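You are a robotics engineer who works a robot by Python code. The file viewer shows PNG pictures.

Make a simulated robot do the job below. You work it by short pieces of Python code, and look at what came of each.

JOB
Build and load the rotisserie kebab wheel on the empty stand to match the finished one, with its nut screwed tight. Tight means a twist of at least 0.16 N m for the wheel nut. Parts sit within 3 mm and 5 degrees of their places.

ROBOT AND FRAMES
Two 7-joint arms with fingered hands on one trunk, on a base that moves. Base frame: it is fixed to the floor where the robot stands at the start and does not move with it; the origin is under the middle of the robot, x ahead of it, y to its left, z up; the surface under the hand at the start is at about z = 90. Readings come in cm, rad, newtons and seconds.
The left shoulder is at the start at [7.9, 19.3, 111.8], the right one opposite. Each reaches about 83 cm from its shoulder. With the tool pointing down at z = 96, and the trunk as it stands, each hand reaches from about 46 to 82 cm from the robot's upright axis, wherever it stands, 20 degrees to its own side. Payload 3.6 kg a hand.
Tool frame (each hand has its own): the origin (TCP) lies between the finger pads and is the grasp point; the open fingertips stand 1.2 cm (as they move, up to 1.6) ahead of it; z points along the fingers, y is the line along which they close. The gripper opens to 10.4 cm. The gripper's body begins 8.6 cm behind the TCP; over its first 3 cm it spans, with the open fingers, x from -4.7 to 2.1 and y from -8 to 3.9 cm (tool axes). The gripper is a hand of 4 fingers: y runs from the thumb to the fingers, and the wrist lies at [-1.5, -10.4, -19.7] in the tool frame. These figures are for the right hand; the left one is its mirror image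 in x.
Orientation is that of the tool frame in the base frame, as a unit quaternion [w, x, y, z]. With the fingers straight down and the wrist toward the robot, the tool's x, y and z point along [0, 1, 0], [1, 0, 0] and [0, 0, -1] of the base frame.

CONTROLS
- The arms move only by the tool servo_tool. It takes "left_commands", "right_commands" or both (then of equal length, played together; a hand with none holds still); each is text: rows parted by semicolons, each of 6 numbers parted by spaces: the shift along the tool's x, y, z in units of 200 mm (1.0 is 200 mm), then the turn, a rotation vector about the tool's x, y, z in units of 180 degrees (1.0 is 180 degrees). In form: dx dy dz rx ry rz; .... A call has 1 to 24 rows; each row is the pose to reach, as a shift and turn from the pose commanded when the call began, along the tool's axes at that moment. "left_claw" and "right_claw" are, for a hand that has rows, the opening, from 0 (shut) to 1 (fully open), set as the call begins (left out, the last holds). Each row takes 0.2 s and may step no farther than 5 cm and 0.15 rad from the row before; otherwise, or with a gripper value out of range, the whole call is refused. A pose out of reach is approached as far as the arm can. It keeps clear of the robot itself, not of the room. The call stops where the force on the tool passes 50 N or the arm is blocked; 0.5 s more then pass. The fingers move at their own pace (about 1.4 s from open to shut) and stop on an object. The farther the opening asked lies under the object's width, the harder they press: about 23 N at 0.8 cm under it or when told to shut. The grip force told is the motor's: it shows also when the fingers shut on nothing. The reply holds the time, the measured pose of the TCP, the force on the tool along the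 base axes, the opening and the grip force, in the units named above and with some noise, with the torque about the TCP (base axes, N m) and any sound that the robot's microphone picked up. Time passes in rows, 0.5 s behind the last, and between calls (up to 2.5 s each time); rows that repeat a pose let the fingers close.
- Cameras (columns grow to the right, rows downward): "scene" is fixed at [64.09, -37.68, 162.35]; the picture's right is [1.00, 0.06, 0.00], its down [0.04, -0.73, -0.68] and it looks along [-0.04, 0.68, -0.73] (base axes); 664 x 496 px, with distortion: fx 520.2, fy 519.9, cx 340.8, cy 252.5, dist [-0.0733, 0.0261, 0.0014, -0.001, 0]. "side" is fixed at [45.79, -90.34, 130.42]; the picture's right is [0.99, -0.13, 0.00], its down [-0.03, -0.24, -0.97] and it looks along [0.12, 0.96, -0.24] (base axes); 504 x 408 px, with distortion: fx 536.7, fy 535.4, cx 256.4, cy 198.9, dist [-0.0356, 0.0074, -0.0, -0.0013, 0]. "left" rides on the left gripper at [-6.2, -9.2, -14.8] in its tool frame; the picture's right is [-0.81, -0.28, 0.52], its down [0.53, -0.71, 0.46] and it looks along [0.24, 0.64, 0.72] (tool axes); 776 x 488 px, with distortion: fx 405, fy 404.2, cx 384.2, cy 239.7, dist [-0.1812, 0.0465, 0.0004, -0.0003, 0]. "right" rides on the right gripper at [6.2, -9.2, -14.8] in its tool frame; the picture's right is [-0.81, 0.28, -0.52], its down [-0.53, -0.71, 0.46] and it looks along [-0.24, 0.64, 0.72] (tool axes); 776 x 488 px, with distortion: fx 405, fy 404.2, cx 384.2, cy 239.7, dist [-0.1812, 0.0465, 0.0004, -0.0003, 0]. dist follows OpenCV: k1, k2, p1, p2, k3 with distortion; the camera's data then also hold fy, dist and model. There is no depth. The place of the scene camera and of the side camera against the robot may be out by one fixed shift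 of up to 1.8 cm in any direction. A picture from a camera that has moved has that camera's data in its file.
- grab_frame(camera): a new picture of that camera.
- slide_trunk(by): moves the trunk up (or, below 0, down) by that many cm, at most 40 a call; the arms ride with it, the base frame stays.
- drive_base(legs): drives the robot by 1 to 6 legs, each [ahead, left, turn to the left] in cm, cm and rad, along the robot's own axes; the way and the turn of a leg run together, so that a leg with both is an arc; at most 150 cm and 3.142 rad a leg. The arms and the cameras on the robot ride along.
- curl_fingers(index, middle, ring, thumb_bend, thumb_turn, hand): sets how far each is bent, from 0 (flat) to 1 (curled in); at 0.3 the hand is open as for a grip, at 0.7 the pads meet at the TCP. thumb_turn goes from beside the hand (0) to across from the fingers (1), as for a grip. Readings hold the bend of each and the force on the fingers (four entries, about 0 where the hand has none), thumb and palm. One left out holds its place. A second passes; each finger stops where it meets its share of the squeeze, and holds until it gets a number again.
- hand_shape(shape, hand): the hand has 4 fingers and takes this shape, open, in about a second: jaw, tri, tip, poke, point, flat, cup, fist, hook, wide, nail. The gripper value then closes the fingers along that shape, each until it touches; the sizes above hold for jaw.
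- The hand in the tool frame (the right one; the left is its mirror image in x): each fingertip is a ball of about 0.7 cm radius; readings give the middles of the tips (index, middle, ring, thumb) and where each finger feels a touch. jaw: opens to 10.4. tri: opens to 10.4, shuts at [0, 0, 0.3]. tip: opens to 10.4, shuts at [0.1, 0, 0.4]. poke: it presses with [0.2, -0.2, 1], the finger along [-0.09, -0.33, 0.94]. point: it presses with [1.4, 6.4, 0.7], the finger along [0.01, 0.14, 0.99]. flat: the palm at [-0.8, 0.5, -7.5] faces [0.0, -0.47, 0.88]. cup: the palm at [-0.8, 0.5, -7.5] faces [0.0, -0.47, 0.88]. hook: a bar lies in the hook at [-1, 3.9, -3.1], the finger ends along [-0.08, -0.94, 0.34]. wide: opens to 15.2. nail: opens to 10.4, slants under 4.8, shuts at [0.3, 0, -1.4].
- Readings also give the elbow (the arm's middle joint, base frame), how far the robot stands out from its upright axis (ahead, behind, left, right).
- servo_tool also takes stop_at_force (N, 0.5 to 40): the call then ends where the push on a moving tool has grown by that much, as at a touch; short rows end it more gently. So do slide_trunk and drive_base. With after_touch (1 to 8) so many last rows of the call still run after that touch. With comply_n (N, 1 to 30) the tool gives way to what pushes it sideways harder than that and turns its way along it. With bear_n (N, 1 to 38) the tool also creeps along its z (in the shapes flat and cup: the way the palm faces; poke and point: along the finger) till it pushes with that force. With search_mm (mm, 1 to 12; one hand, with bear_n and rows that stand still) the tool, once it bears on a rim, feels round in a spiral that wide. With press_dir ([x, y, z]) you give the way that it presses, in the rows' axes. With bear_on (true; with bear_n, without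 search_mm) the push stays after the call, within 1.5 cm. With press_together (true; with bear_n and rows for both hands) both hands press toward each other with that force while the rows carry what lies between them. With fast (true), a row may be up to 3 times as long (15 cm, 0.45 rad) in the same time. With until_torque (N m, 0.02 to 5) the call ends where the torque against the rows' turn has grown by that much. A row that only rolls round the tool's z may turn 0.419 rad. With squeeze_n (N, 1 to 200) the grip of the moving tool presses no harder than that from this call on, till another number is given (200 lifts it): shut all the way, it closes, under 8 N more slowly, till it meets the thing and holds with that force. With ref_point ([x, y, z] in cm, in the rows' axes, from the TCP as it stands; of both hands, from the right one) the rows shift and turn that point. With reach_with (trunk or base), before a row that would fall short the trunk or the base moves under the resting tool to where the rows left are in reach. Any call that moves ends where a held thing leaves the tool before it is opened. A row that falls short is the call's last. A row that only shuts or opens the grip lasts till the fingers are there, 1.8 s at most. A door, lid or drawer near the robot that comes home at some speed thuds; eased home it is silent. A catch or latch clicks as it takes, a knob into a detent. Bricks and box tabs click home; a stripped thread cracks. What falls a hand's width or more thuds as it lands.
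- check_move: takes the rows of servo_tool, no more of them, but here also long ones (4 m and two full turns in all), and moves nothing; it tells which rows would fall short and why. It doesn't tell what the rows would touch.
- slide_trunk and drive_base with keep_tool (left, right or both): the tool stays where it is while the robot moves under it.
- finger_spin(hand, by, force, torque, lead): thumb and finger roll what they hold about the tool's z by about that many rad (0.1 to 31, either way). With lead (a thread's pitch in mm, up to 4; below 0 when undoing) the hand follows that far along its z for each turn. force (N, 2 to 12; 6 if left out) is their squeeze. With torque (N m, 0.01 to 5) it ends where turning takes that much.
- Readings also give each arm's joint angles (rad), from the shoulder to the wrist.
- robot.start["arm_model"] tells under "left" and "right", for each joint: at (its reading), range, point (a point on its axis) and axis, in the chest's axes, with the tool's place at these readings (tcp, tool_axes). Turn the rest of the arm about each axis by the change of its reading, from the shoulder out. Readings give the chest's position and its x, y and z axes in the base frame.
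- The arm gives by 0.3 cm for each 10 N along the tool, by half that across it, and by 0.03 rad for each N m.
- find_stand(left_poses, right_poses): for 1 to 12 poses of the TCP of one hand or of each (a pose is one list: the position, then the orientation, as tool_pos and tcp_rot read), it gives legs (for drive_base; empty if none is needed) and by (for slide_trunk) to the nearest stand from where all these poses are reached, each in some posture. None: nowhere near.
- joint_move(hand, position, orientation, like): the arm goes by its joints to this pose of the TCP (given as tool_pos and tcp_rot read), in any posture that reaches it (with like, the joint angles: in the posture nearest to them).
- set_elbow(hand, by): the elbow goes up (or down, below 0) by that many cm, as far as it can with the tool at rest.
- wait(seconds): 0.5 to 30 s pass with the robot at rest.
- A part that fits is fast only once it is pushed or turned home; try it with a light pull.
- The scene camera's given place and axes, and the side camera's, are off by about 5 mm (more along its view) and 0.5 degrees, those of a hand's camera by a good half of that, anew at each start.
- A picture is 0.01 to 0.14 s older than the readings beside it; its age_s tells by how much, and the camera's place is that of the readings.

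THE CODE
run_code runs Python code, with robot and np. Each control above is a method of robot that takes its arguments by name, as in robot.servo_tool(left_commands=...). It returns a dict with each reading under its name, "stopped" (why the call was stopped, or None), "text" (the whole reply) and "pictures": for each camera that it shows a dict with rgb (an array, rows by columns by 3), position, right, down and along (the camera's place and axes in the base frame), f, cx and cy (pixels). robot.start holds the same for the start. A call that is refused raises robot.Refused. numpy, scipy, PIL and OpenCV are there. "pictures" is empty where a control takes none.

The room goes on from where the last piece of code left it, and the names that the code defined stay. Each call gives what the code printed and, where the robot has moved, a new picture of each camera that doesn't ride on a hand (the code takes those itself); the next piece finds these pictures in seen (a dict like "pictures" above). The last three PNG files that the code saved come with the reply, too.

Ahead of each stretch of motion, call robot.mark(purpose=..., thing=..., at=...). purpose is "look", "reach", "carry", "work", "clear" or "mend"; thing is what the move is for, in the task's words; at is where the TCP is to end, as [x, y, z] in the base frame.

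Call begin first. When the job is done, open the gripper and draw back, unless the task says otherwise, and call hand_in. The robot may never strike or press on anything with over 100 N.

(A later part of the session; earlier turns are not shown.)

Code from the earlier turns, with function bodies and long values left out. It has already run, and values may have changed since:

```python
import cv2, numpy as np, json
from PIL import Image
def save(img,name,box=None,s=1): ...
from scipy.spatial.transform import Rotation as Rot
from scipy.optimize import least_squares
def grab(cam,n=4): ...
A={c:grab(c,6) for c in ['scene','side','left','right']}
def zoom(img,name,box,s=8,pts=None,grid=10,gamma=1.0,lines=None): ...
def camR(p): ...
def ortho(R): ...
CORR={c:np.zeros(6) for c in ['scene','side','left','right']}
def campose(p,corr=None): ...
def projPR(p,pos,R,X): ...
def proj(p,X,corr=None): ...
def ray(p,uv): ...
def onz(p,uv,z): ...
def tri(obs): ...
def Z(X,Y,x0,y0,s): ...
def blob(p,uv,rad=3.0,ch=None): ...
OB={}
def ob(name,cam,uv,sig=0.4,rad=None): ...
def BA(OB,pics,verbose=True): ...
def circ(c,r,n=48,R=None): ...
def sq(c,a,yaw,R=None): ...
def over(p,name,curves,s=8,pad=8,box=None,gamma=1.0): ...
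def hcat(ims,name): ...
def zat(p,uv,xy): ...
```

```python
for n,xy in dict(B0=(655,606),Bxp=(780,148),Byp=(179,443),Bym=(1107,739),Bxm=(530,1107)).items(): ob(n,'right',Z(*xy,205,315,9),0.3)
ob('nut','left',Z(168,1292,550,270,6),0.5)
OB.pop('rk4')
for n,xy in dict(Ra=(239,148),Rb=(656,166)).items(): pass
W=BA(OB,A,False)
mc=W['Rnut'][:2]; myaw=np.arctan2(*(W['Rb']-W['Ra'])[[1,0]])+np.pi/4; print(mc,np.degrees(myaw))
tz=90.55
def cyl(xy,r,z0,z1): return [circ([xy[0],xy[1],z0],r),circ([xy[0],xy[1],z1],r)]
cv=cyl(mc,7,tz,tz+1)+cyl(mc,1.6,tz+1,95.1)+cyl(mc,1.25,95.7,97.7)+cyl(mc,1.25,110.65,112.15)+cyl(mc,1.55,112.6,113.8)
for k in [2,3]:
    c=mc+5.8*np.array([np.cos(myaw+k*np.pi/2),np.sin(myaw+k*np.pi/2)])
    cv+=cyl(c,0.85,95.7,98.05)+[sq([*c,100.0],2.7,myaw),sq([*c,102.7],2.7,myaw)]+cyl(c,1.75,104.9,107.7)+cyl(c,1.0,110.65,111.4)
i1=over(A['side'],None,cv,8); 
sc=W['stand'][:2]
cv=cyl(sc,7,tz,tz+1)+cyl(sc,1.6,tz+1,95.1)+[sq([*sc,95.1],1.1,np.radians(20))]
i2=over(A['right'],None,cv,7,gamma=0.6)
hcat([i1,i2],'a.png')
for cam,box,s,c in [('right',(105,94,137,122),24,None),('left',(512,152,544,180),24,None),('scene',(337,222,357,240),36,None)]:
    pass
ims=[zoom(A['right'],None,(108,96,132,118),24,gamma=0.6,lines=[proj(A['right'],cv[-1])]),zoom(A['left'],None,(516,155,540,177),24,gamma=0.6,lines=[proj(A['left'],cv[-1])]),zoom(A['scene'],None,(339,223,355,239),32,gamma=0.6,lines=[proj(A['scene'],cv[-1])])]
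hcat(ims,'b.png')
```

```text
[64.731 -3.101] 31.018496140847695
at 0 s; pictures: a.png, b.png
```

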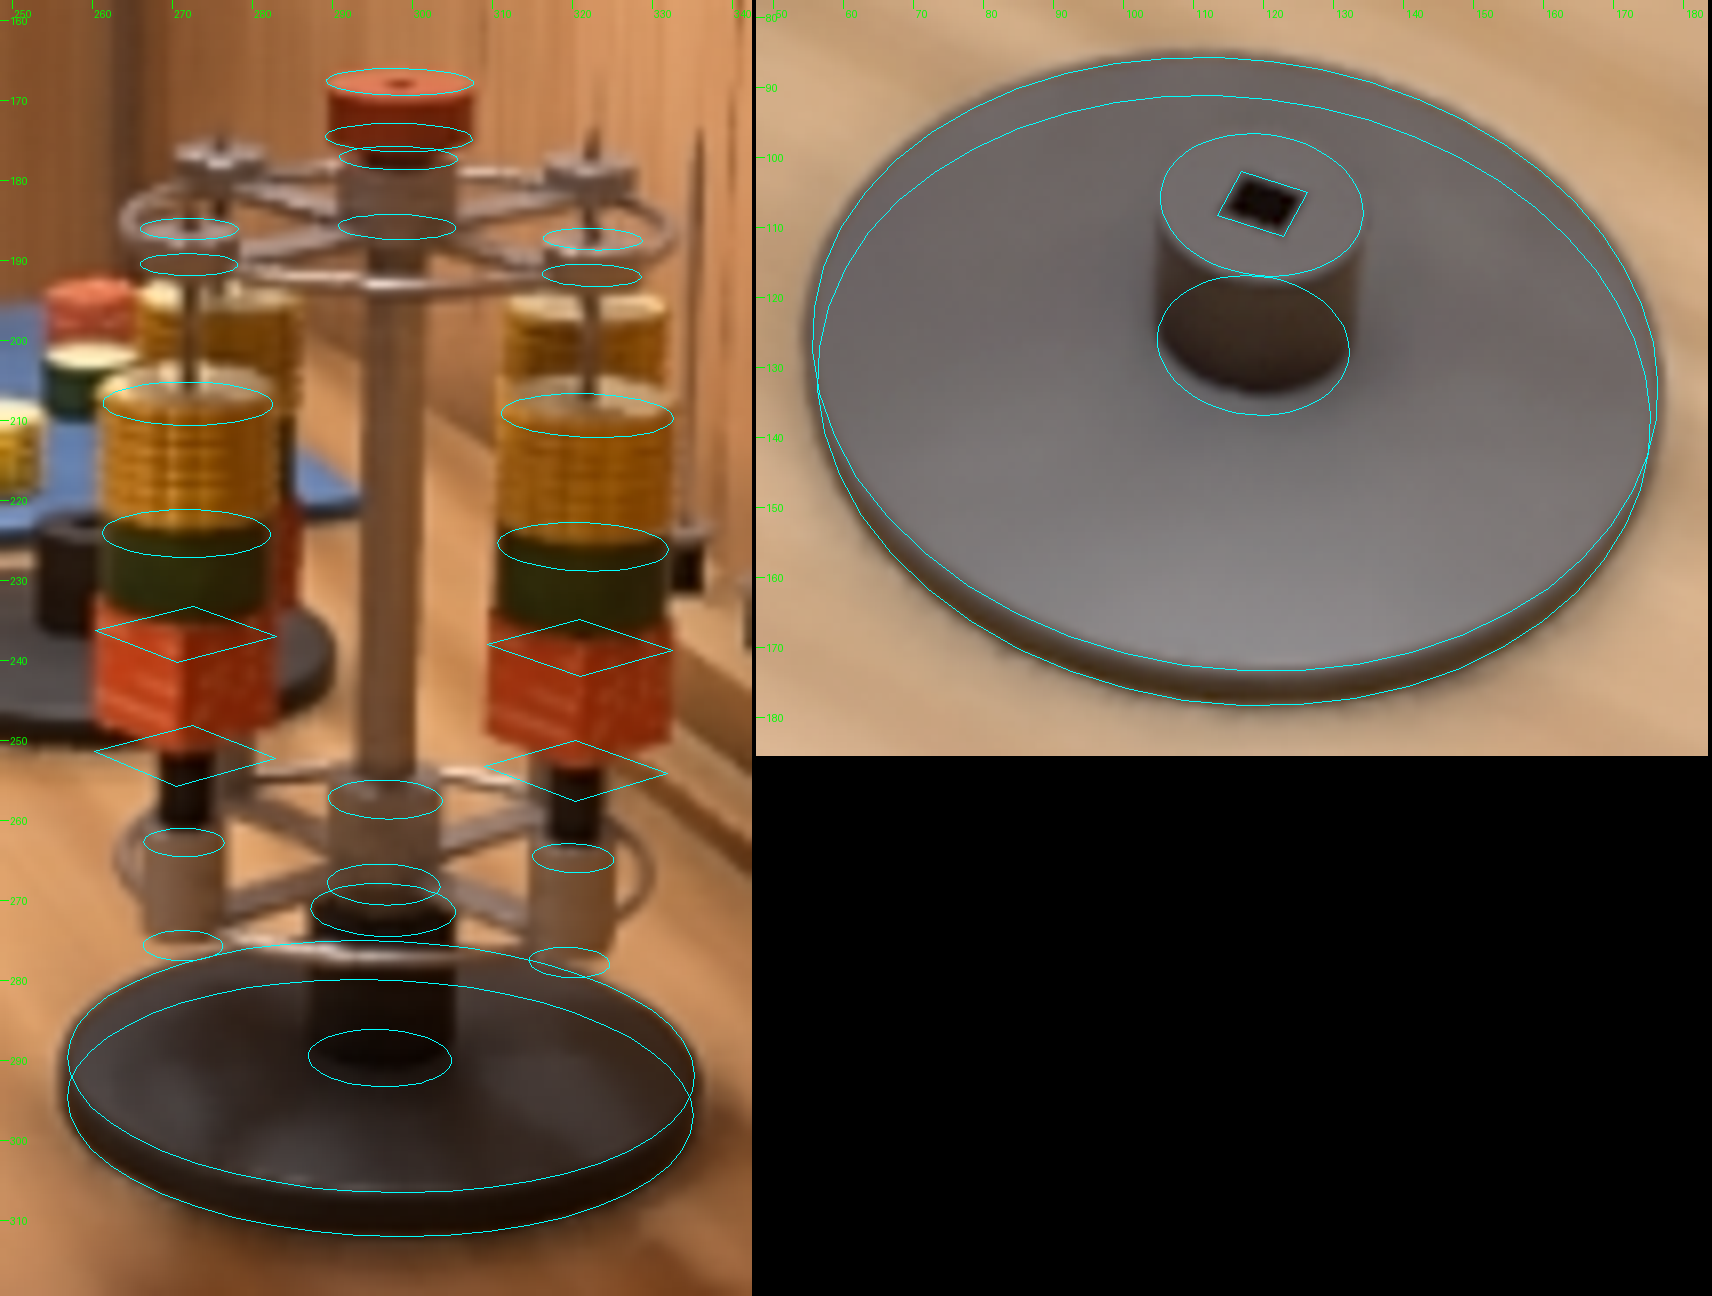

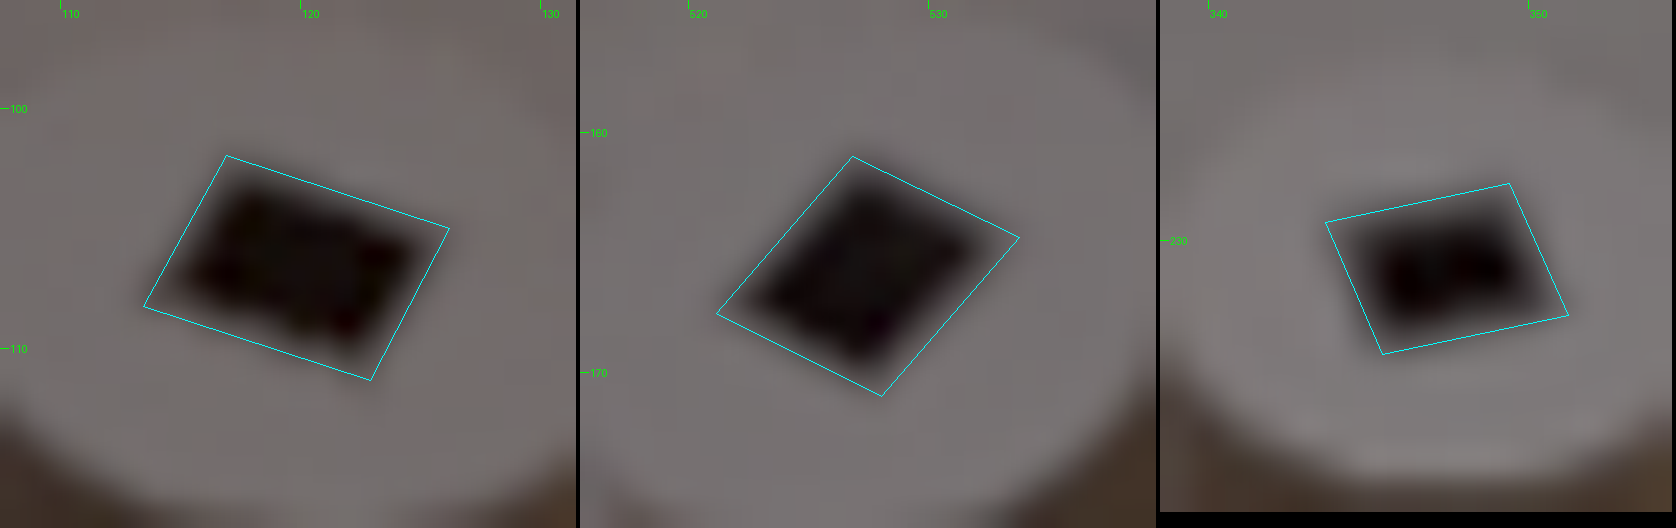

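```python
from scipy.ndimage import gaussian_filter, map_coordinates
def lin(p): return ((p['rgb']/255.)**2.2)
def fit_sq(p,c,a,yaw,rad=1.25,z=None):
    uv=proj(p,c)[0]; n=int(np.abs(proj(p,circ(c,rad))-uv).max())+3
    x0,y0=int(uv[0])-n,int(uv[1])-n; S=6
    us=(np.arange((2*n+1)*S)+0.5)/S-0.5
    U,V=np.meshgrid(us+x0,us+y0); G=onz(p,np.c_[U.ravel(),V.ravel()],c[2])[:,:2].reshape(len(us),len(us),2)
    I=lin(p).mean(2)[y0:y0+2*n+1,x0:x0+2*n+1]
    ds=lambda M:M.reshape(2*n+1,S,2*n+1,S).mean((1,3))
    m=ds(np.linalg.norm(G-np.array(c[:2]),axis=2))<rad
    def res(x):
        d=G-x[:2]; cs,sn=np.cos(x[3]),np.sin(x[3]); q=np.maximum(abs(d[...,0]*cs+d[...,1]*sn),abs(-d[...,0]*sn+d[...,1]*cs))
        M=ds(gaussian_filter(np.clip((x[2]/2-q)/0.04+0.5,0,1),abs(x[4])*S))
        B=np.c_[np.ones(m.sum()),M[m]]; w=np.linalg.lstsq(B,I[m],rcond=None)[0]
        return (B@w-I[m])/I[m].max()
    s=least_squares(res,[c[0],c[1],a,yaw,0.6],diff_step=None,x_scale=[.1,.1,.1,.1,.1])
    return s.x[:2],s.x[2],np.degrees(s.x[3]),s.x[4],np.std(s.fun)
for c in ['scene','left','right']: print(c,fit_sq(A[c],W['stand'],1.0,0.35))
print('B0',fit_sq(A['scene'],W['B0'],1.1,0.17,1.0))
for k in W: print(k,W[k],end='; ')
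S=W['Stop']; ty=np.radians(9.5)
cv=[circ(S,0.3),sq([*S[:2],110.1],1.0,ty),sq([*S[:2],95.9],1.0,ty)]+cyl(S,1.1,95.1,95.9)+[sq([*S[:2],94.15],1.0,ty)]
K=W['K4']; cv2_=cyl(K,0.85,95.8,96.03)+[circ([*K[:2],94.15],0.55)]
hcat([over(A['side'],None,cv+cv2_,11),over(A['scene'],None,cv+cv2_,11)],'a.png')
# wall line: foot of the wall seen at the table
for cam,uv in [('scene',(428,170)),('scene',(512,390)),('right',(190,47)),('right',(212,59)),('left',(365,196)),('left',(438,130))]: print(cam,onz(A[cam],uv,90.55))
```

```text
scene (array([62.477, 27.839]), np.float64(1.1580173638256464), np.float64(17.959111705591603), np.float64(0.2879749434650537), np.float64(0.030291348708410666))
left (array([62.511, 27.835]), np.float64(1.1335753158207034), np.float64(17.801364989829192), np.float64(0.5276835570702687), np.float64(0.02956587324312716))
right (array([62.494, 27.838]), np.float64(1.1265374926768466), np.float64(17.37429292517851), np.float64(0.4574224697370735), np.float64(0.028724495886565005))
B0 (array([45.17 , -3.708]), np.float64(1.1576288406357427), np.float64(8.710367328373696), np.float64(0.2788474405109961), np.float64(0.05616349643297276))
Z1 [49.595 59.982 93.597]; Z2 [50.975 53.979 93.57 ]; Z3 [57.432 51.354 93.531]; Z4 [66.035 53.769 93.524]; C1 [52.325 47.543 94.127]; C2 [61.245 44.268 94.158]; C3 [67.953 45.833 94.123]; C4 [60.662 63.97  94.283]; M1 [53.627 41.472 94.307]; stand [62.491 27.84  95.104]; tNL [50.188 38.282 91.183]; tNR [73.564 42.32  91.318]; tFL [45.341 66.274 91.518]; nut [30.784 40.417 92.308]; T0 [38.159 26.731 92.086]; Txm [32.4   27.248 91.41 ]; Txp [43.948 26.19  91.328]; Typ [38.691 32.492 91.356]; Tym [37.657 20.929 91.33 ]; B0 [45.166 -3.696 92.708]; Bxm [39.462 -4.685 92.993]; Bxp [50.846 -2.653 92.972]; Byp [44.171  2.029 93.004]; Bym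 [46.143 -9.372 92.961]; Rnut [ 64.731  -3.101 113.771]; K1 [78.618 22.531 96.063]; K2 [79.571 17.132 95.992]; K3 [80.457 11.721 96.02 ]; K4 [81.379  6.314 95.997]; Stop [ 82.297   0.891 112.4  ]; K2t [ 79.582  17.069 107.372]; K3t [ 80.507  11.634 107.297]; K4t [ 81.371   6.242 107.378]; rk1 [80.764 -2.472 94.068]; rk2 [84.537 -1.907 94.177]; rk5 [76.208 25.082 94.196]; Ra [ 61.707   1.849 111.515]; Rb [ 69.648  -0.128 111.513]; scene [79.176 52.296 90.55 ]
scene [88.874 -0.085 90.55 ]
right [83.144 31.629 90.55 ]
right [83.646 27.762 90.55 ]
left [79.761 50.129 90.55 ]
left [82.983 34.217 90.55 ]
at 0 s; pictures: a.png
```

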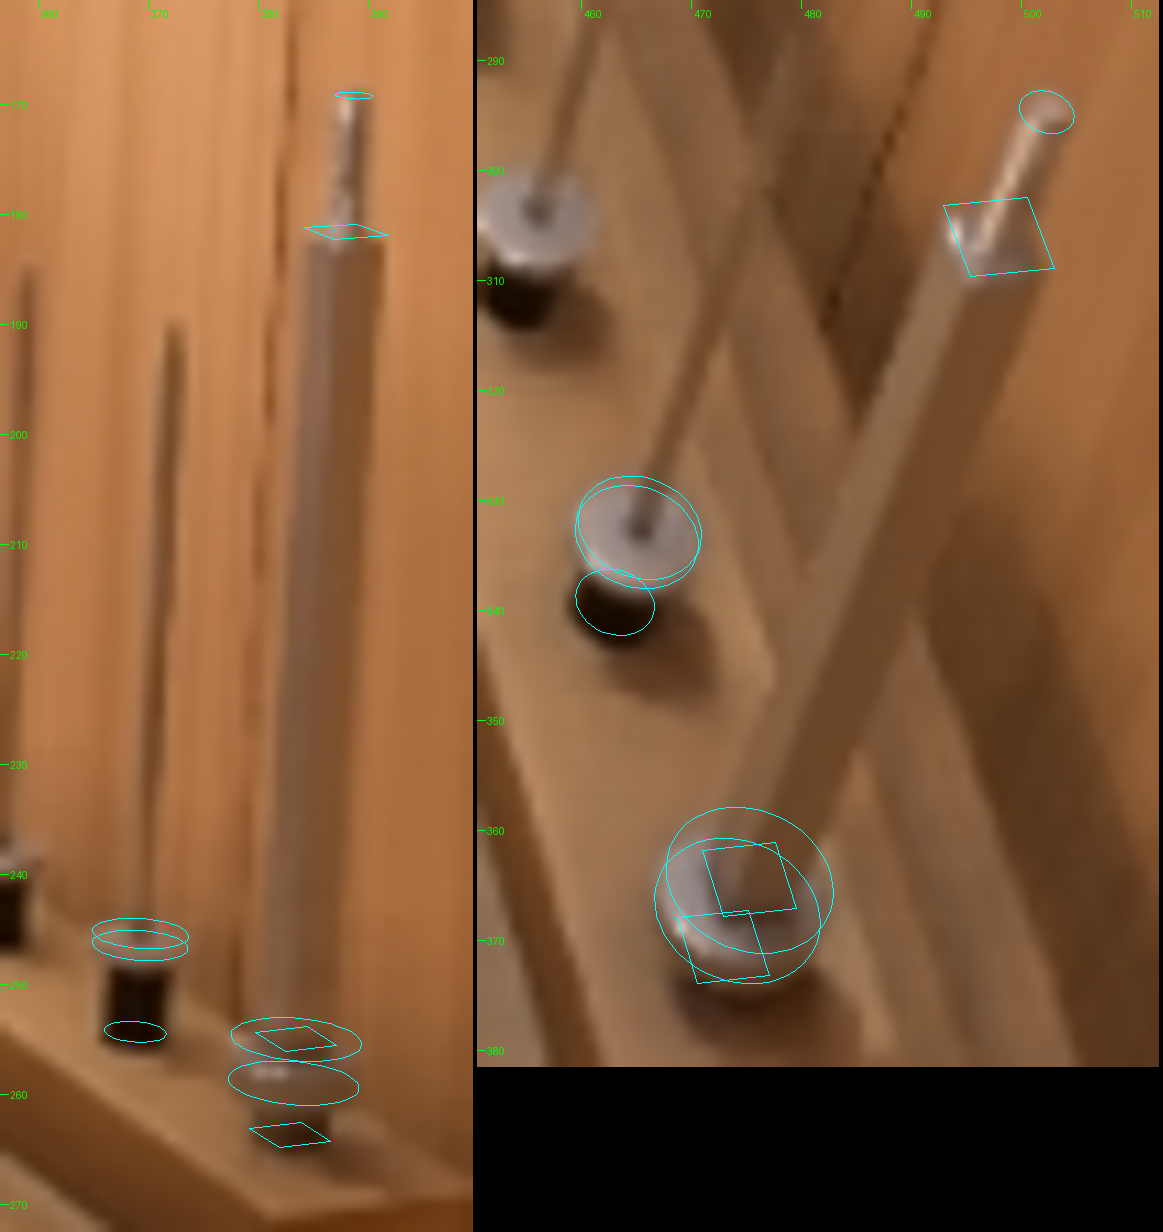

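```python
def Rdown(yaw):  # yaw in deg of tool y about base z
    return Rot.from_euler('z',yaw,degrees=True).as_matrix()@np.array([[0,1,0],[1,0,0],[0,0,-1.]])
def q_of(R):
    x,y,z,w=Rot.from_matrix(R).as_quat(); return [w,x,y,z]
def R_of(q): return Rot.from_quat([q[1],q[2],q[3],q[0]]).as_matrix()
def pose(p,R): return [float(v) for v in list(p)+q_of(R)]
RP=[pose([82.3,0.9,108],Rdown(9.5)),pose([82.3,0.9,114],Rdown(9.5)),pose([62.5,27.8,114],Rdown(17.7)),pose([45.2,-3.7,92],Rdown(55)),pose([78.6,22.5,105],Rdown(9.5)),pose([60.7,33.4,113],Rdown(17.7))]
LP=[pose([66,53.8,93],Rdown(0)),pose([60.7,64,93],Rdown(0)),pose([49.6,60,93],Rdown(0)),pose([64.3,22.3,115],Rdown(17.7)),pose([68,29.6,115],Rdown(-72)),pose([57,26,105],Rdown(-72)),pose([38.2,26.7,91.5],Rdown(-50)),pose([30.8,40.4,91.5],Rdown(0))]
for kw in [dict(right_poses=RP),dict(left_poses=LP),dict(right_poses=RP,left_poses=LP)]:
    r=robot.find_stand(**kw); print({k:v for k,v in r.items() if k!='pictures'} if r else r)
def ony(p,uv,y):
    o,d=ray(p,uv); d=d[0]; return o+(y-o[1])/d[1]*d
for uv in [(132,430),(115,418),(100,470),(0,365),(30,250),(0,285)]:
    print(uv,[ony(A['scene'],uv,y) for y in (-10,0,10)])
zoom(A['scene'],'a.png',(0,0,270,496),3,grid=20)
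zoom(A['side'],'b.png',(0,0,250,408),3,grid=20)
```

```text
{'stopped': None, 'text': 'legs: [[7.5, 15.0, 0.0], [0.0, 0.0, 1.047]]\nby: 10.0', 'legs': [[7.5, 15.0, 0.0], [0.0, 0.0, 1.047]], 'by': 10.0}
{'stopped': None, 'text': 'legs: None\nby: None', 'legs': None, 'by': None}
{'stopped': None, 'text': 'legs: None\nby: None', 'legs': None, 'by': None}
(132, 430) [array([ 33.757, -10.   ,  91.509]), array([23.082,  0.   , 66.94 ]), array([12.406, 10.   , 42.372])]
(115, 418) [array([ 32.49 , -10.   ,  95.212]), array([21.374,  0.   , 71.933]), array([10.257, 10.   , 48.654])]
(100, 470) [array([ 22.642, -10.   ,  73.443]), array([ 8.096,  0.   , 42.583]), array([-6.45 , 10.   , 11.724])]
(0, 365) [array([ 22.401, -10.   , 108.076]), array([ 7.771,  0.   , 89.277]), array([-6.859, 10.   , 70.477])]
(30, 250) [array([ 35.872, -10.   , 129.217]), array([ 25.933,   0.   , 117.779]), array([ 15.994,  10.   , 106.341])]
(0, 285) [array([ 30.416, -10.   , 123.928]), array([ 18.578,   0.   , 110.649]), array([ 6.739, 10.   , 97.369])]
at 0 s; pictures: scene, side, a.png, b.png
```

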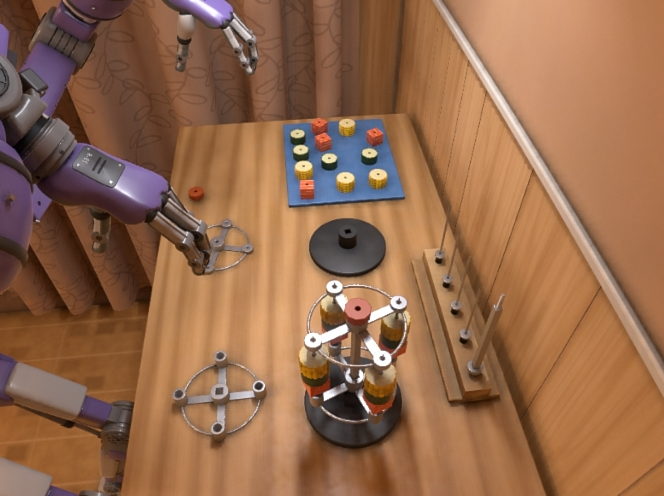

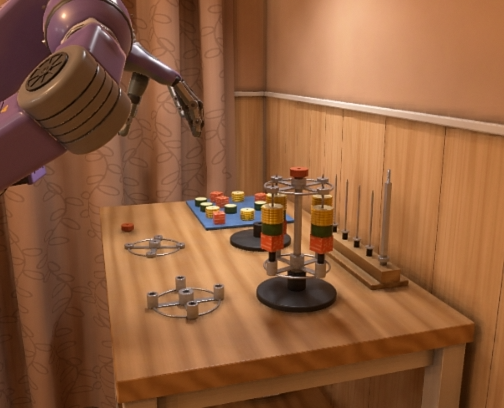

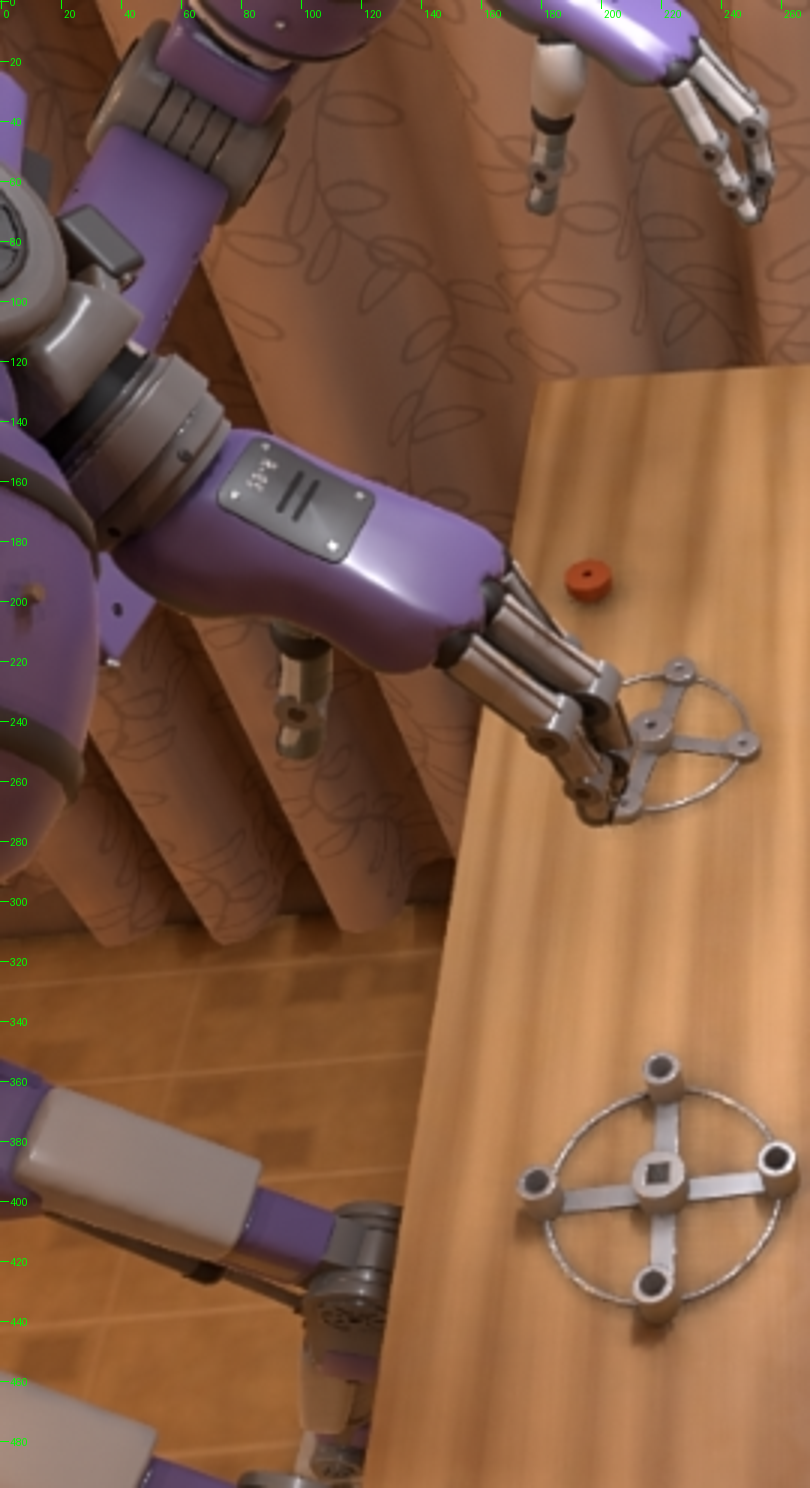

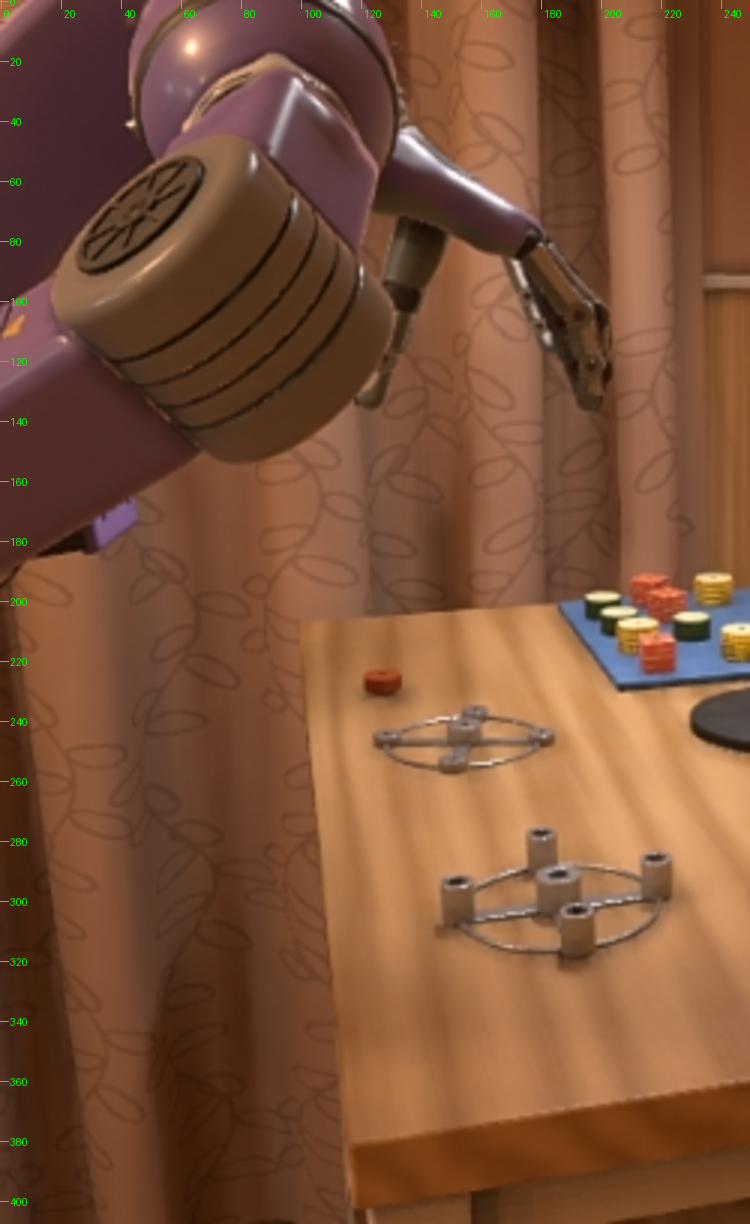

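```python
AM=robot.start['arm_model']
def rodr(a,t):
    K=np.array([[0,-a[2],a[1]],[a[2],0,-a[0]],[-a[1],a[0],0]]); return np.eye(3)+np.sin(t)*K+(1-np.cos(t))*K@K
ARM={h:dict(at=np.array(m['at']),pt=np.array(m['point']),ax=np.array(m['axis'])/np.linalg.norm(m['axis'],axis=1)[:,None],tcp=np.array(m['tcp']),R=ortho(np.array(m['tool_axes']).T),rng=np.array(m['range'])) for h,m in AM.items()}
def fk(h,q):
    m=ARM[h]; R=np.eye(3); t=np.zeros(3); P=[];Ax=[]
    for i in range(7):
        P.append(R@m['pt'][i]+t); Ax.append(R@m['ax'][i])
        Ri=rodr(m['ax'][i],q[i]-m['at'][i]); t=t+R@(m['pt'][i]-Ri@m['pt'][i]); R=R@Ri
    return R@m['tcp']+t,R@m['R'],np.array(P),np.array(Ax)
def ik(h,p,R,q0,chest,it=120,center=0.03):
    cp,cR=chest; p=cR.T@(np.array(p)-cp); R=cR.T@R; q=np.array(q0,float); lo,hi=ARM[h]['rng'].T; mid=(lo+hi)/2
    for k in range(it):
        x,Rx,P,Ax=fk(h,q); e=np.r_[(p-x)/30,Rot.from_matrix(R@Rx.T).as_rotvec()]
        J=np.vstack([np.cross(Ax,x-P).T/30,Ax.T])
        Ji=J.T@np.linalg.inv(J@J.T+1e-3*np.eye(6))
        u=(q-mid)/(hi-lo)*2; g=-u**5*center*5 if k<it-15 else 0*u
        dq=Ji@e+(np.eye(7)-Ji@J)@g; n=np.abs(dq).max()
        q=np.clip(q+dq*min(1,0.25/n if n>0 else 1),lo+0.01,hi-0.01)
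    x,Rx,P,Ax=fk(h,q)
    return q,np.linalg.norm(p-x),np.linalg.norm(Rot.from_matrix(R@Rx.T).as_rotvec()),np.minimum(q-lo,hi-q),P@cR.T+cp
def chest_of(r): return np.array(r['chest position']),ortho(np.array(r['chest axes']).T)
ch0=chest_of(robot.start)
def chest_at(dx,dy,th,dz=0,pitch=31.6,cx=6.17):
    Rz=Rot.from_euler('z',th,degrees=True).as_matrix()
    return np.array([dx,dy,0])+Rz@np.array([cx,0,112.79+dz]),Rz@Rot.from_euler('y',pitch,degrees=True).as_matrix()
for h in ['left','right']:
    x,R,P,_=fk(h,robot.start[h+'_joint angles']); print(ch0[1]@x+ch0[0],ch0[1]@R,P@ch0[1].T+ch0[0])
def best_ik(h,p,R,chest,n=6,seed=0):
    rs=np.random.RandomState(seed); lo,hi=ARM[h]['rng'].T; best=None
    for q0 in [ARM['left']['at'] if h=='left' else ARM['right']['at']]+[lo+(hi-lo)*rs.uniform(.2,.8,7) for i in range(n)]:
        s=ik(h,p,R,q0,chest,70); sc=s[1]+30*s[2]-min(s[3].min(),0.6)
        if best is None or sc<best[0]: best=(sc,s)
    return best[1]
for st in [(12,20,0,0),(12,20,0,10)]:
    print(st); ch=chest_at(*st)
    for h,PP in [('right',RP),('left',LP)]:
        for p in PP:
            s=best_ik(h,p[:3],R_of(p[3:]),ch); print(h,np.round(p[:3],0),'err %.1f %.2f margin %.2f'%(s[1],s[2],s[3].min()),np.round(s[0],2),np.round(s[4][3]))
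```

```text
[ 39.562  41.064 119.091] [[-0.001  1.    -0.   ]
 [ 1.     0.001 -0.   ]
 [-0.    -0.    -1.   ]] [[  7.873  12.44  111.741]
 [  7.873  19.24  111.741]
 [  7.639  28.46  113.34 ]
 [  9.127  49.662 119.136]
 [ 15.806  49.233 126.107]
 [ 29.124  42.564 138.824]
 [ 32.433  42.565 134.434]]
[ 41.931  -0.97  119.887] [[-0.     1.     0.001]
 [ 1.     0.    -0.   ]
 [-0.     0.001 -1.   ]] [[  7.873 -12.48  111.741]
 [  7.873 -19.28  111.741]
 [ 15.678 -22.654 115.65 ]
 [ 34.137 -28.094 126.39 ]
 [ 34.904 -20.078 131.743]
 [ 31.47   -2.467 139.597]
 [ 34.781  -2.467 135.205]]
(12, 20, 0, 0)
right [ 82.   1. 108.] err 0.0 0.00 margin 0.51 [ 2.13  0.48 -0.93  1.05  1.03 -1.5   0.27] [ 49. -11. 114.]
right [ 82.   1. 114.] err 0.0 0.00 margin 0.45 [ 2.27  0.39 -0.92  0.87  1.04 -1.56  0.19] [ 49.  -9. 118.]
right [ 62.  28. 114.] err 0.0 0.00 margin 0.41 [ 2.55  0.24 -1.38  1.62 -1.71  1.54 -2.04] [ 48.  -4. 125.]
right [45. -4. 92.] err 0.0 0.00 margin 0.02 [ 0.56  2.32 -0.44  2.49 -0.37  0.24  1.94] [ 22. -23. 132.]
right [ 79.  22. 105.] err 0.0 0.00 margin 0.59 [ 2.38  0.19 -1.56  1.14 -1.84  1.28 -2.31] [ 50.  -2. 120.]
right [ 61.  33. 113.] err 0.0 0.00 margin 0.41 [ 2.51  0.07 -1.33  1.55  1.35 -1.6   1.17] [ 49.   1. 124.]
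left [66. 54. 93.] err 0.0 0.00 margin 0.59 [ 1.32  1.18 -0.55  1.92  1.05 -1.35  0.55] [ 31.  68. 104.]
left [61. 64. 93.] err 0.0 0.00 margin 0.63 [ 0.52  1.36  0.24  1.88  1.26 -1.21  0.27] [ 23.  70. 106.]
left [50. 60. 93.] err 0.0 0.00 margin 0.20 [ 1.16  2.11 -0.89  2.32 -1.74  0.55 -2.55] [ 13.  67. 124.]
left [ 64.  22. 115.] err 0.0 0.00 margin 0.24 [ 2.69  0.36 -1.54  1.64 -1.67  1.76 -1.61] [ 45.  47. 128.]
left [ 68.  30. 115.] err 0.0 0.00 margin 0.39 [ 2.3   0.56 -1.05  1.27  1.84 -1.61 -0.41] [ 47.  54. 118.]
left [ 57.  26. 105.] err 0.0 0.00 margin 0.53 [ 2.01  0.76 -0.98  1.98  1.72 -1.42 -0.02] [ 44.  59. 111.]
left [38. 27. 92.] err 13.5 0.46 margin 0.01 [ 1.16  0.97 -0.69  2.5   1.01 -1.6   0.75] [33. 64. 97.]
left [31. 40. 92.] err 13.8 0.69 margin 0.01 [ 0.2  -0.39  1.66  2.5   1.44 -2.   -0.39] [ 9. 30. 84.]
(12, 20, 0, 10)
right [ 82.   1. 108.] err 0.0 0.00 margin 0.61 [ 1.87  0.52 -0.85  1.2   0.91 -1.4   0.31] [ 48. -13. 117.]
right [ 82.   1. 114.] err 0.0 0.00 margin 0.55 [ 2.03  0.5  -0.91  1.13  1.   -1.46  0.3 ] [ 48. -12. 121.]
right [ 62.  28. 114.] err 0.0 0.00 margin 0.55 [ 2.42  0.29 -1.51  1.81 -1.87  1.42 -1.89] [ 49.  -5. 131.]
right [45. -4. 92.] err 0.0 0.00 margin 0.09 [ 0.1   2.15 -0.33  2.42 -0.36 -0.04  1.71] [ 29. -26. 135.]
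right [ 79.  22. 105.] err 0.0 0.00 margin 0.63 [ 2.24  0.23 -1.66  1.24 -1.96  1.14 -2.18] [ 51.  -4. 125.]
right [ 61.  33. 113.] err 0.0 0.00 margin 0.52 [ 2.43  0.12 -1.54  1.73 -1.88  1.42 -1.79] [ 50.  -0. 131.]
left [66. 54. 93.] err 0.0 0.00 margin 0.63 [ 0.91  0.95 -0.25  1.88  0.79 -1.29  0.41] [ 29.  64. 105.]
left [61. 64. 93.] err 0.0 0.00 margin 0.68 [-0.35  1.58  0.61  1.84  1.23 -0.67  0.45] [ 23.  70. 121.]
left [50. 60. 93.] err 0.0 0.00 margin 0.25 [ 1.16  1.9  -1.16  2.27 -2.32  0.48 -2.2 ] [ 16.  70. 129.]
left [ 64.  22. 115.] err 0.0 0.00 margin 0.35 [ 2.55  0.4  -1.65  1.84 -1.8   1.66 -1.43] [ 47.  49. 134.]
left [ 68.  30. 115.] err 0.0 0.00 margin 0.54 [ 2.05  0.65 -1.03  1.49  1.74 -1.47 -0.41] [ 46.  56. 121.]
left [ 57.  26. 105.] err 0.0 0.00 margin 0.44 [ 1.69  0.78 -0.94  2.08  1.5  -1.34 -0.08] [ 42.  60. 113.]
left [38. 27. 92.] err 9.2 0.31 margin 0.01 [ 0.19  0.18 -0.28  2.5  -2.76  1.82  2.82] [12. 44. 92.]
left [31. 40. 92.] err 28.4 0.59 margin 0.01 [-1.14 -0.19  0.16  2.5   0.37 -0.77 -0.27] [-11.  34. 123.]
at 0 s; pictures: none, as the robot has not moved
```

```python
def plane(p,uv1,uv2):
    o,d=ray(p,[uv1,uv2]); n=np.cross(d[0],d[1]); n/=np.linalg.norm(n); return n,n@o
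# rail, lower edge
n1,d1=plane(A['scene'],(436,10),(655,345)); n2,d2=plane(A['right'],(490,2),(690,183)); n3,d3=plane(A['left'],(288,2),(115,180))
for y in [0,30,60]:
    M=np.array([n1,n2,n3]); b=np.array([d1,d2,d3])-M[:,1]*y
    print(y,np.linalg.lstsq(M[:,[0,2]],b,rcond=None)[:2])
# vertical grooves
for cam,a,b in [('side',(383,165),(378,250)),('scene',(512,230),(481,310)),('scene',(467,175),(455,228)),('right',(326,2),(281,88)),('side',(340,165),(339,205))]:
    o,d=ray(A[cam],[a,b]); print(cam,o[:2],np.degrees(np.arctan2(d[:,1],d[:,0])))
print('curtain',onz(A['scene'],[(40,313),(120,308)],3))
for st in [(10,25,0,10),(11,27,0,12),(10,22,0,14)]:
    print(st); ch=chest_at(*st)
    for h,PP in [('right',RP),('left',LP[:6])]:
        q=np.array(robot.start[h+'_joint angles'])
        for p in PP:
            s=ik(h,p[:3],R_of(p[3:]),q,ch); print(h,np.round(p[:3],0),'err %.1f %.2f margin %.2f'%(s[1],s[2],s[3].min()),np.round(s[0],2),np.round(s[4][3]))
```

```text
0 (array([ 91.428, 120.145]), array([0.]))
30 (array([ 84.93, 120.56]), array([0.]))
60 (array([ 78.432, 120.976]), array([0.]))
side [ 46.053 -90.778] [69.039 69.042]
scene [ 64.414 -38.717] [67.611 68.056]
scene [ 64.414 -38.717] [75.521 75.475]
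right [32.712  5.232] [11.566 11.722]
side [ 46.053 -90.778] [73.54  73.482]
curtain [[-54.812  68.77    3.   ]
 [-24.643  73.079   3.   ]]
(10, 25, 0, 10)
right [ 82.   1. 108.] err 0.0 0.00 margin 0.11 [ 2.21  0.63 -1.53  1.01 -1.71  1.06 -2.89] [ 45. -10. 124.]
right [ 82.   1. 114.] err 0.0 0.00 margin 0.05 [ 2.3   0.59 -1.47  0.93 -1.69  1.18 -2.95] [ 45.  -9. 127.]
right [ 62.  28. 114.] err 0.0 0.00 margin 0.58 [ 2.39  0.43 -1.49  1.84 -1.87  1.4  -2.  ] [ 46.  -5. 130.]
right [45. -4. 92.] err 2.9 0.75 margin 0.01 [ 1.85  1.69 -1.68  2.23 -1.42  0.68 -2.99] [ 17. -26. 122.]
right [ 79.  22. 105.] err 0.0 0.00 margin 0.71 [ 2.23  0.32 -1.66  1.22 -1.92  1.09 -2.29] [ 48.  -1. 125.]
right [ 61.  33. 113.] err 0.0 0.00 margin 0.56 [ 2.41  0.27 -1.53  1.8  -1.89  1.41 -1.88] [ 47.   0. 130.]
left [66. 54. 93.] err 0.0 0.00 margin 0.41 [-0.54  2.16  0.62  1.87  0.92 -0.62  1.28] [ 36.  69. 128.]
left [61. 64. 93.] err 0.0 0.00 margin 0.62 [ 0.75  1.27 -0.27  1.9   1.   -1.01  0.46] [ 23.  74. 113.]
left [50. 60. 93.] err 0.0 0.00 margin 0.17 [-0.05  1.1   0.49  2.34  0.86 -1.15  0.54] [ 13.  73. 110.]
left [ 64.  22. 115.] err 13.9 0.32 margin 0.01 [-0.62  2.56  1.5   1.75  1.33 -1.67  1.76] [ 43.  59. 132.]
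left [ 68.  30. 115.] err 1.0 0.02 margin 0.01 [-0.69  2.56  1.46  1.37  2.13 -1.11 -0.51] [ 44.  59. 130.]
left [ 57.  26. 105.] err 0.0 0.00 margin 0.11 [-0.65  2.46  1.22  1.96  1.84 -0.72 -0.08] [ 42.  62. 130.]
(11, 27, 0, 12)
right [ 82.   1. 108.] err 0.0 0.00 margin 0.11 [ 2.18  0.7  -1.53  1.08 -1.72  1.03 -2.89] [ 45. -10. 125.]
right [ 82.   1. 114.] err 0.0 0.00 margin 0.06 [ 2.26  0.67 -1.48  1.02 -1.7   1.15 -2.94] [ 45.  -9. 128.]
right [ 62.  28. 114.] err 0.0 0.00 margin 0.57 [ 2.35  0.51 -1.51  1.94 -1.91  1.39 -1.97] [ 47.  -5. 130.]
right [45. -4. 92.] err 3.4 0.88 margin 0.01 [ 2.12  1.72 -1.99  2.17 -1.38  0.68 -2.99] [ 17. -24. 123.]
right [ 79.  22. 105.] err 0.0 0.00 margin 0.75 [ 2.2   0.4  -1.67  1.32 -1.97  1.07 -2.26] [ 49.  -2. 126.]
right [ 61.  33. 113.] err 0.0 0.00 margin 0.59 [ 2.37  0.34 -1.55  1.9  -1.93  1.4  -1.84] [ 48.   0. 131.]
left [66. 54. 93.] err 0.0 0.00 margin 0.37 [-0.6   2.19  0.63  1.92  0.79 -0.65  1.44] [ 38.  71. 130.]
left [61. 64. 93.] err 0.0 0.00 margin 0.56 [ 0.68  1.23 -0.25  1.96  0.91 -1.02  0.53] [ 23.  75. 113.]
left [50. 60. 93.] err 0.0 0.00 margin 0.13 [-0.03  1.05  0.38  2.39  0.75 -1.15  0.59] [ 13.  74. 110.]
left [ 64.  22. 115.] err 15.8 0.37 margin 0.01 [-0.66  2.56  1.5   1.79  1.3  -1.69  1.84] [ 45.  61. 133.]
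left [ 68.  30. 115.] err 1.4 0.03 margin 0.01 [-0.71  2.56  1.44  1.44  2.09 -1.05 -0.44] [ 45.  61. 132.]
left [ 57.  26. 105.] err 0.0 0.00 margin 0.06 [-0.69  2.51  1.21  1.99  1.72 -0.67  0.04] [ 45.  62. 131.]
(10, 22, 0, 14)
right [ 82.   1. 108.] err 0.0 0.00 margin 0.22 [ 2.17  0.6  -1.59  1.07 -1.76  0.98 -2.78] [ 45. -13. 127.]
right [ 82.   1. 114.] err 0.0 0.00 margin 0.17 [ 2.25  0.58 -1.53  1.02 -1.73  1.1  -2.83] [ 45. -12. 129.]
right [ 62.  28. 114.] err 0.0 0.00 margin 0.62 [ 2.34  0.35 -1.57  1.82 -1.95  1.35 -1.91] [ 47.  -5. 132.]
right [45. -4. 92.] err 2.1 0.55 margin 0.01 [ 1.21  1.59 -1.2   2.25 -1.67  0.53 -2.99] [ 20. -29. 125.]
right [ 79.  22. 105.] err 0.0 0.00 margin 0.64 [ 2.18  0.24 -1.71  1.17 -1.97  1.03 -2.22] [ 49.  -2. 127.]
right [ 61.  33. 113.] err 0.0 0.00 margin 0.58 [ 2.36  0.18 -1.6   1.75 -1.96  1.36 -1.8 ] [ 48.  -0. 133.]
left [66. 54. 93.] err 0.0 0.00 margin 0.40 [-0.61  2.16  0.55  1.78  0.82 -0.49  1.35] [ 36.  66. 131.]
left [61. 64. 93.] err 0.0 0.00 margin 0.74 [ 0.61  1.14 -0.11  1.77  0.98 -0.99  0.28] [ 22.  69. 113.]
left [50. 60. 93.] err 0.0 0.00 margin 0.30 [-0.01  0.94  0.45  2.21  0.84 -1.11  0.32] [ 11.  67. 110.]
left [ 64.  22. 115.] err 10.3 0.24 margin 0.01 [-0.71  2.56  1.49  1.83  1.23 -1.65  1.76] [ 44.  56. 134.]
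left [ 68.  30. 115.] err 0.0 0.00 margin 0.07 [-0.72  2.49  1.38  1.43  2.14 -1.04 -0.58] [ 43.  58. 133.]
left [ 57.  26. 105.] err 0.0 0.00 margin 0.17 [-0.67  2.39  1.1   1.99  1.82 -0.63 -0.16] [ 42.  61. 133.]
at 0 s; pictures: none, as the robot has not moved
```

```python
robot.mark(purpose='reach',thing='square shaft in the rack',at=[82.3,0.9,108])
r=robot.slide_trunk(by=10)
print(r['text'])
LAST=r
```

```text
t: 1.8
left_tool_pos: [39.66, 40.98, 129.13]
left_tcp_rot: [-0.002, 0.707, 0.707, -0.002]
left_ft_force: [-0.4, -0.4, 0.6]
left_moment: [0.01, 0.01, 0.05]
left_width: 10.34
left_grip_force: 0.2
left_shape: jaw
left_bend: [0.3, 0.3, 0.3, 0.3, 0.97]
left_finger forces: [0.0, 0.0, 0.0, 0.0, 0.0, 0.1]
left_fingertips: [[-0.55, 5.78, 0.32], [1.15, 5.95, 0.42], [2.82, 6.0, 0.03], [0.02, -5.91, 0.19]]
left_joint angles: [0.639, 1.874, 0.417, 1.766, 1.843, -1.508, 0.309]
left_elbow: [5.89, 48.71, 132.94]
right_tool_pos: [42.0, -0.86, 129.71]
right_tcp_rot: [-0.001, 0.707, 0.707, -0.003]
right_ft_force: [0.3, 0.4, 0.5]
right_moment: [-0.01, 0.03, -0.01]
right_width: 10.36
right_grip_force: 0.2
right_shape: jaw
right_bend: [0.3, 0.3, 0.3, 0.3, 0.97]
right_finger forces: [0.0, 0.1, 0.0, 0.0, 0.0, 0.0]
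right_fingertips: [[0.63, 5.78, 0.3], [-1.08, 5.86, 0.32], [-2.87, 5.88, -0.01], [0.02, -5.89, 0.19]]
right_joint angles: [2.435, 0.372, -1.136, 1.824, -1.655, 1.967, -1.745]
right_elbow: [32.25, -28.21, 136.33]
trunk travel left (down, up): [-45.0, 8.6]
robot x, y, heading: [0.08, 0.01, -0.003]
stands out: [49.7, 26.0, 55.6, 34.8]
chest position: [3.97, -0.06, 122.69]
chest axes: [[0.918, -0.0001, -0.3965], [0.0, 1.0, -0.0001], [0.3965, 0.0001, 0.918]]
at 2 s; pictures: scene, side
```

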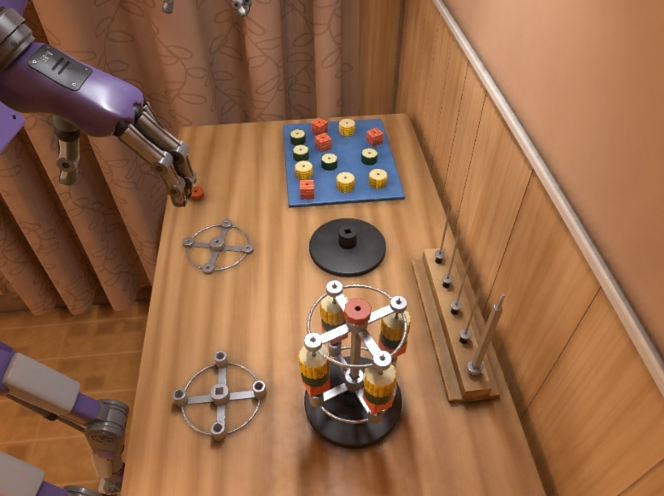

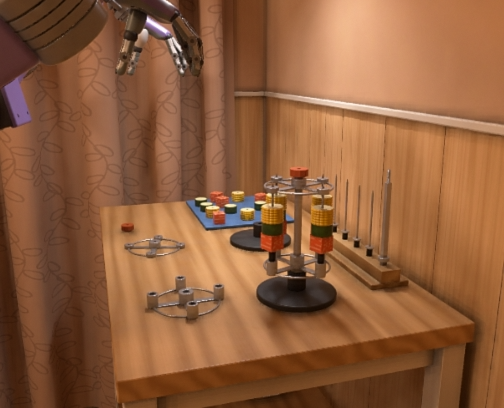

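```python
B={c:grab(c,4) for c in ['scene','side','left','right']}
def cur(h,r=None):
    r=r or LAST
    return np.array(r[h+'_tool_pos'],float),R_of(r[h+'_tcp_rot'])
def row(p0,R0,p,R):
    d=R0.T@(np.array(p)-p0)/20; rv=Rot.from_matrix(R0.T@R).as_rotvec()/np.pi
    return ' '.join('%.5f'%v for v in np.r_[d,rv])
def chk(h,poses,st=(0,0,0)):
    p0,R0=cur(h); Rz=Rot.from_euler('z',-st[2],degrees=True).as_matrix()
    rows=[row(p0,R0,Rz@(np.array(p)-[st[0],st[1],0]),Rz@R) for p,R in poses]
    return robot.check_move(**{h+'_commands':'; '.join(rows)})
pathR=[([82.3,0.9,116],Rdown(9.5)),([82.3,0.9,108],Rdown(9.5)),([82.3,0.9,114],Rdown(9.5)),([62.5,27.8,114],Rdown(17.7)),([62.5,27.8,109],Rdown(17.7)),([45.2,-3.7,100],Rdown(55)),([45.2,-3.7,92],Rdown(55)),([62.5,27.8,115],Rdown(63))]
for st in [(14,18,0),(14,22,0),(12,12,0)]:
    r=chk('right',pathR,st); print(st,r['text'])
print(r.keys())
for c in ['left','right']:
    print(c,B[c]['position'],cur(c)[0]+cur(c)[1]@np.array([6.2 if c=='right' else -6.2,-9.2,-14.8]))
hcat([zoom(B[c],None,(0,0,776,488),1,pts=proj(B[c],np.array(list(W.values()))),grid=0) for c in ['left','right']],'a.png')
```

```text
(14, 18, 0) right hand would fall short: row 6, 7 (row 6: joint 4 at its end (1 is at the shoulder); short by 10.5 cm and 0.175 rad; another posture of the arm reaches the last pose; with reach_with the robot looks for a place from which the rows are in reach)
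right fingertips at the last pose, as now bent (base frame): [[50.7, 15.2, 114.9], [52.2, 14.5, 114.8], [53.7, 13.8, 115.2], [45.9, 4.5, 115.0]]
(14, 22, 0) right hand would fall short: row 6, 7, 8 (row 6: joint 4, 7 at its end (1 is at the shoulder); short by 6.7 cm and 0.122 rad; another posture of the arm reaches the last pose; with reach_with the robot looks for a place from which the rows are in reach)
right fingertips at the last pose, as now bent (base frame): [[50.7, 11.2, 114.9], [52.2, 10.5, 114.8], [53.7, 9.8, 115.2], [45.9, 0.5, 115.0]]
(12, 12, 0) right hand would fall short: row 6 (row 6: joint 4 at its end (1 is at the shoulder); short by 3.5 cm and 0.052 rad; another posture of the arm reaches the last pose; with reach_with the robot looks for a place from which the rows are in reach)
right fingertips at the last pose, as now bent (base frame): [[52.7, 21.2, 115.0], [54.2, 20.5, 114.9], [55.7, 19.8, 115.3], [47.9, 10.5, 115.0]]
dict_keys(['stopped', 'text', 'right hand would fall short', 'right fingertips at the last pose, as now bent (base frame)', 'pictures'])
left [ 30.59  34.85 143.97] [ 30.544  34.78  143.982]
right [ 32.94   5.21 144.63] [ 32.884   5.382 144.544]
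at 2 s; pictures: scene, side, a.png
```

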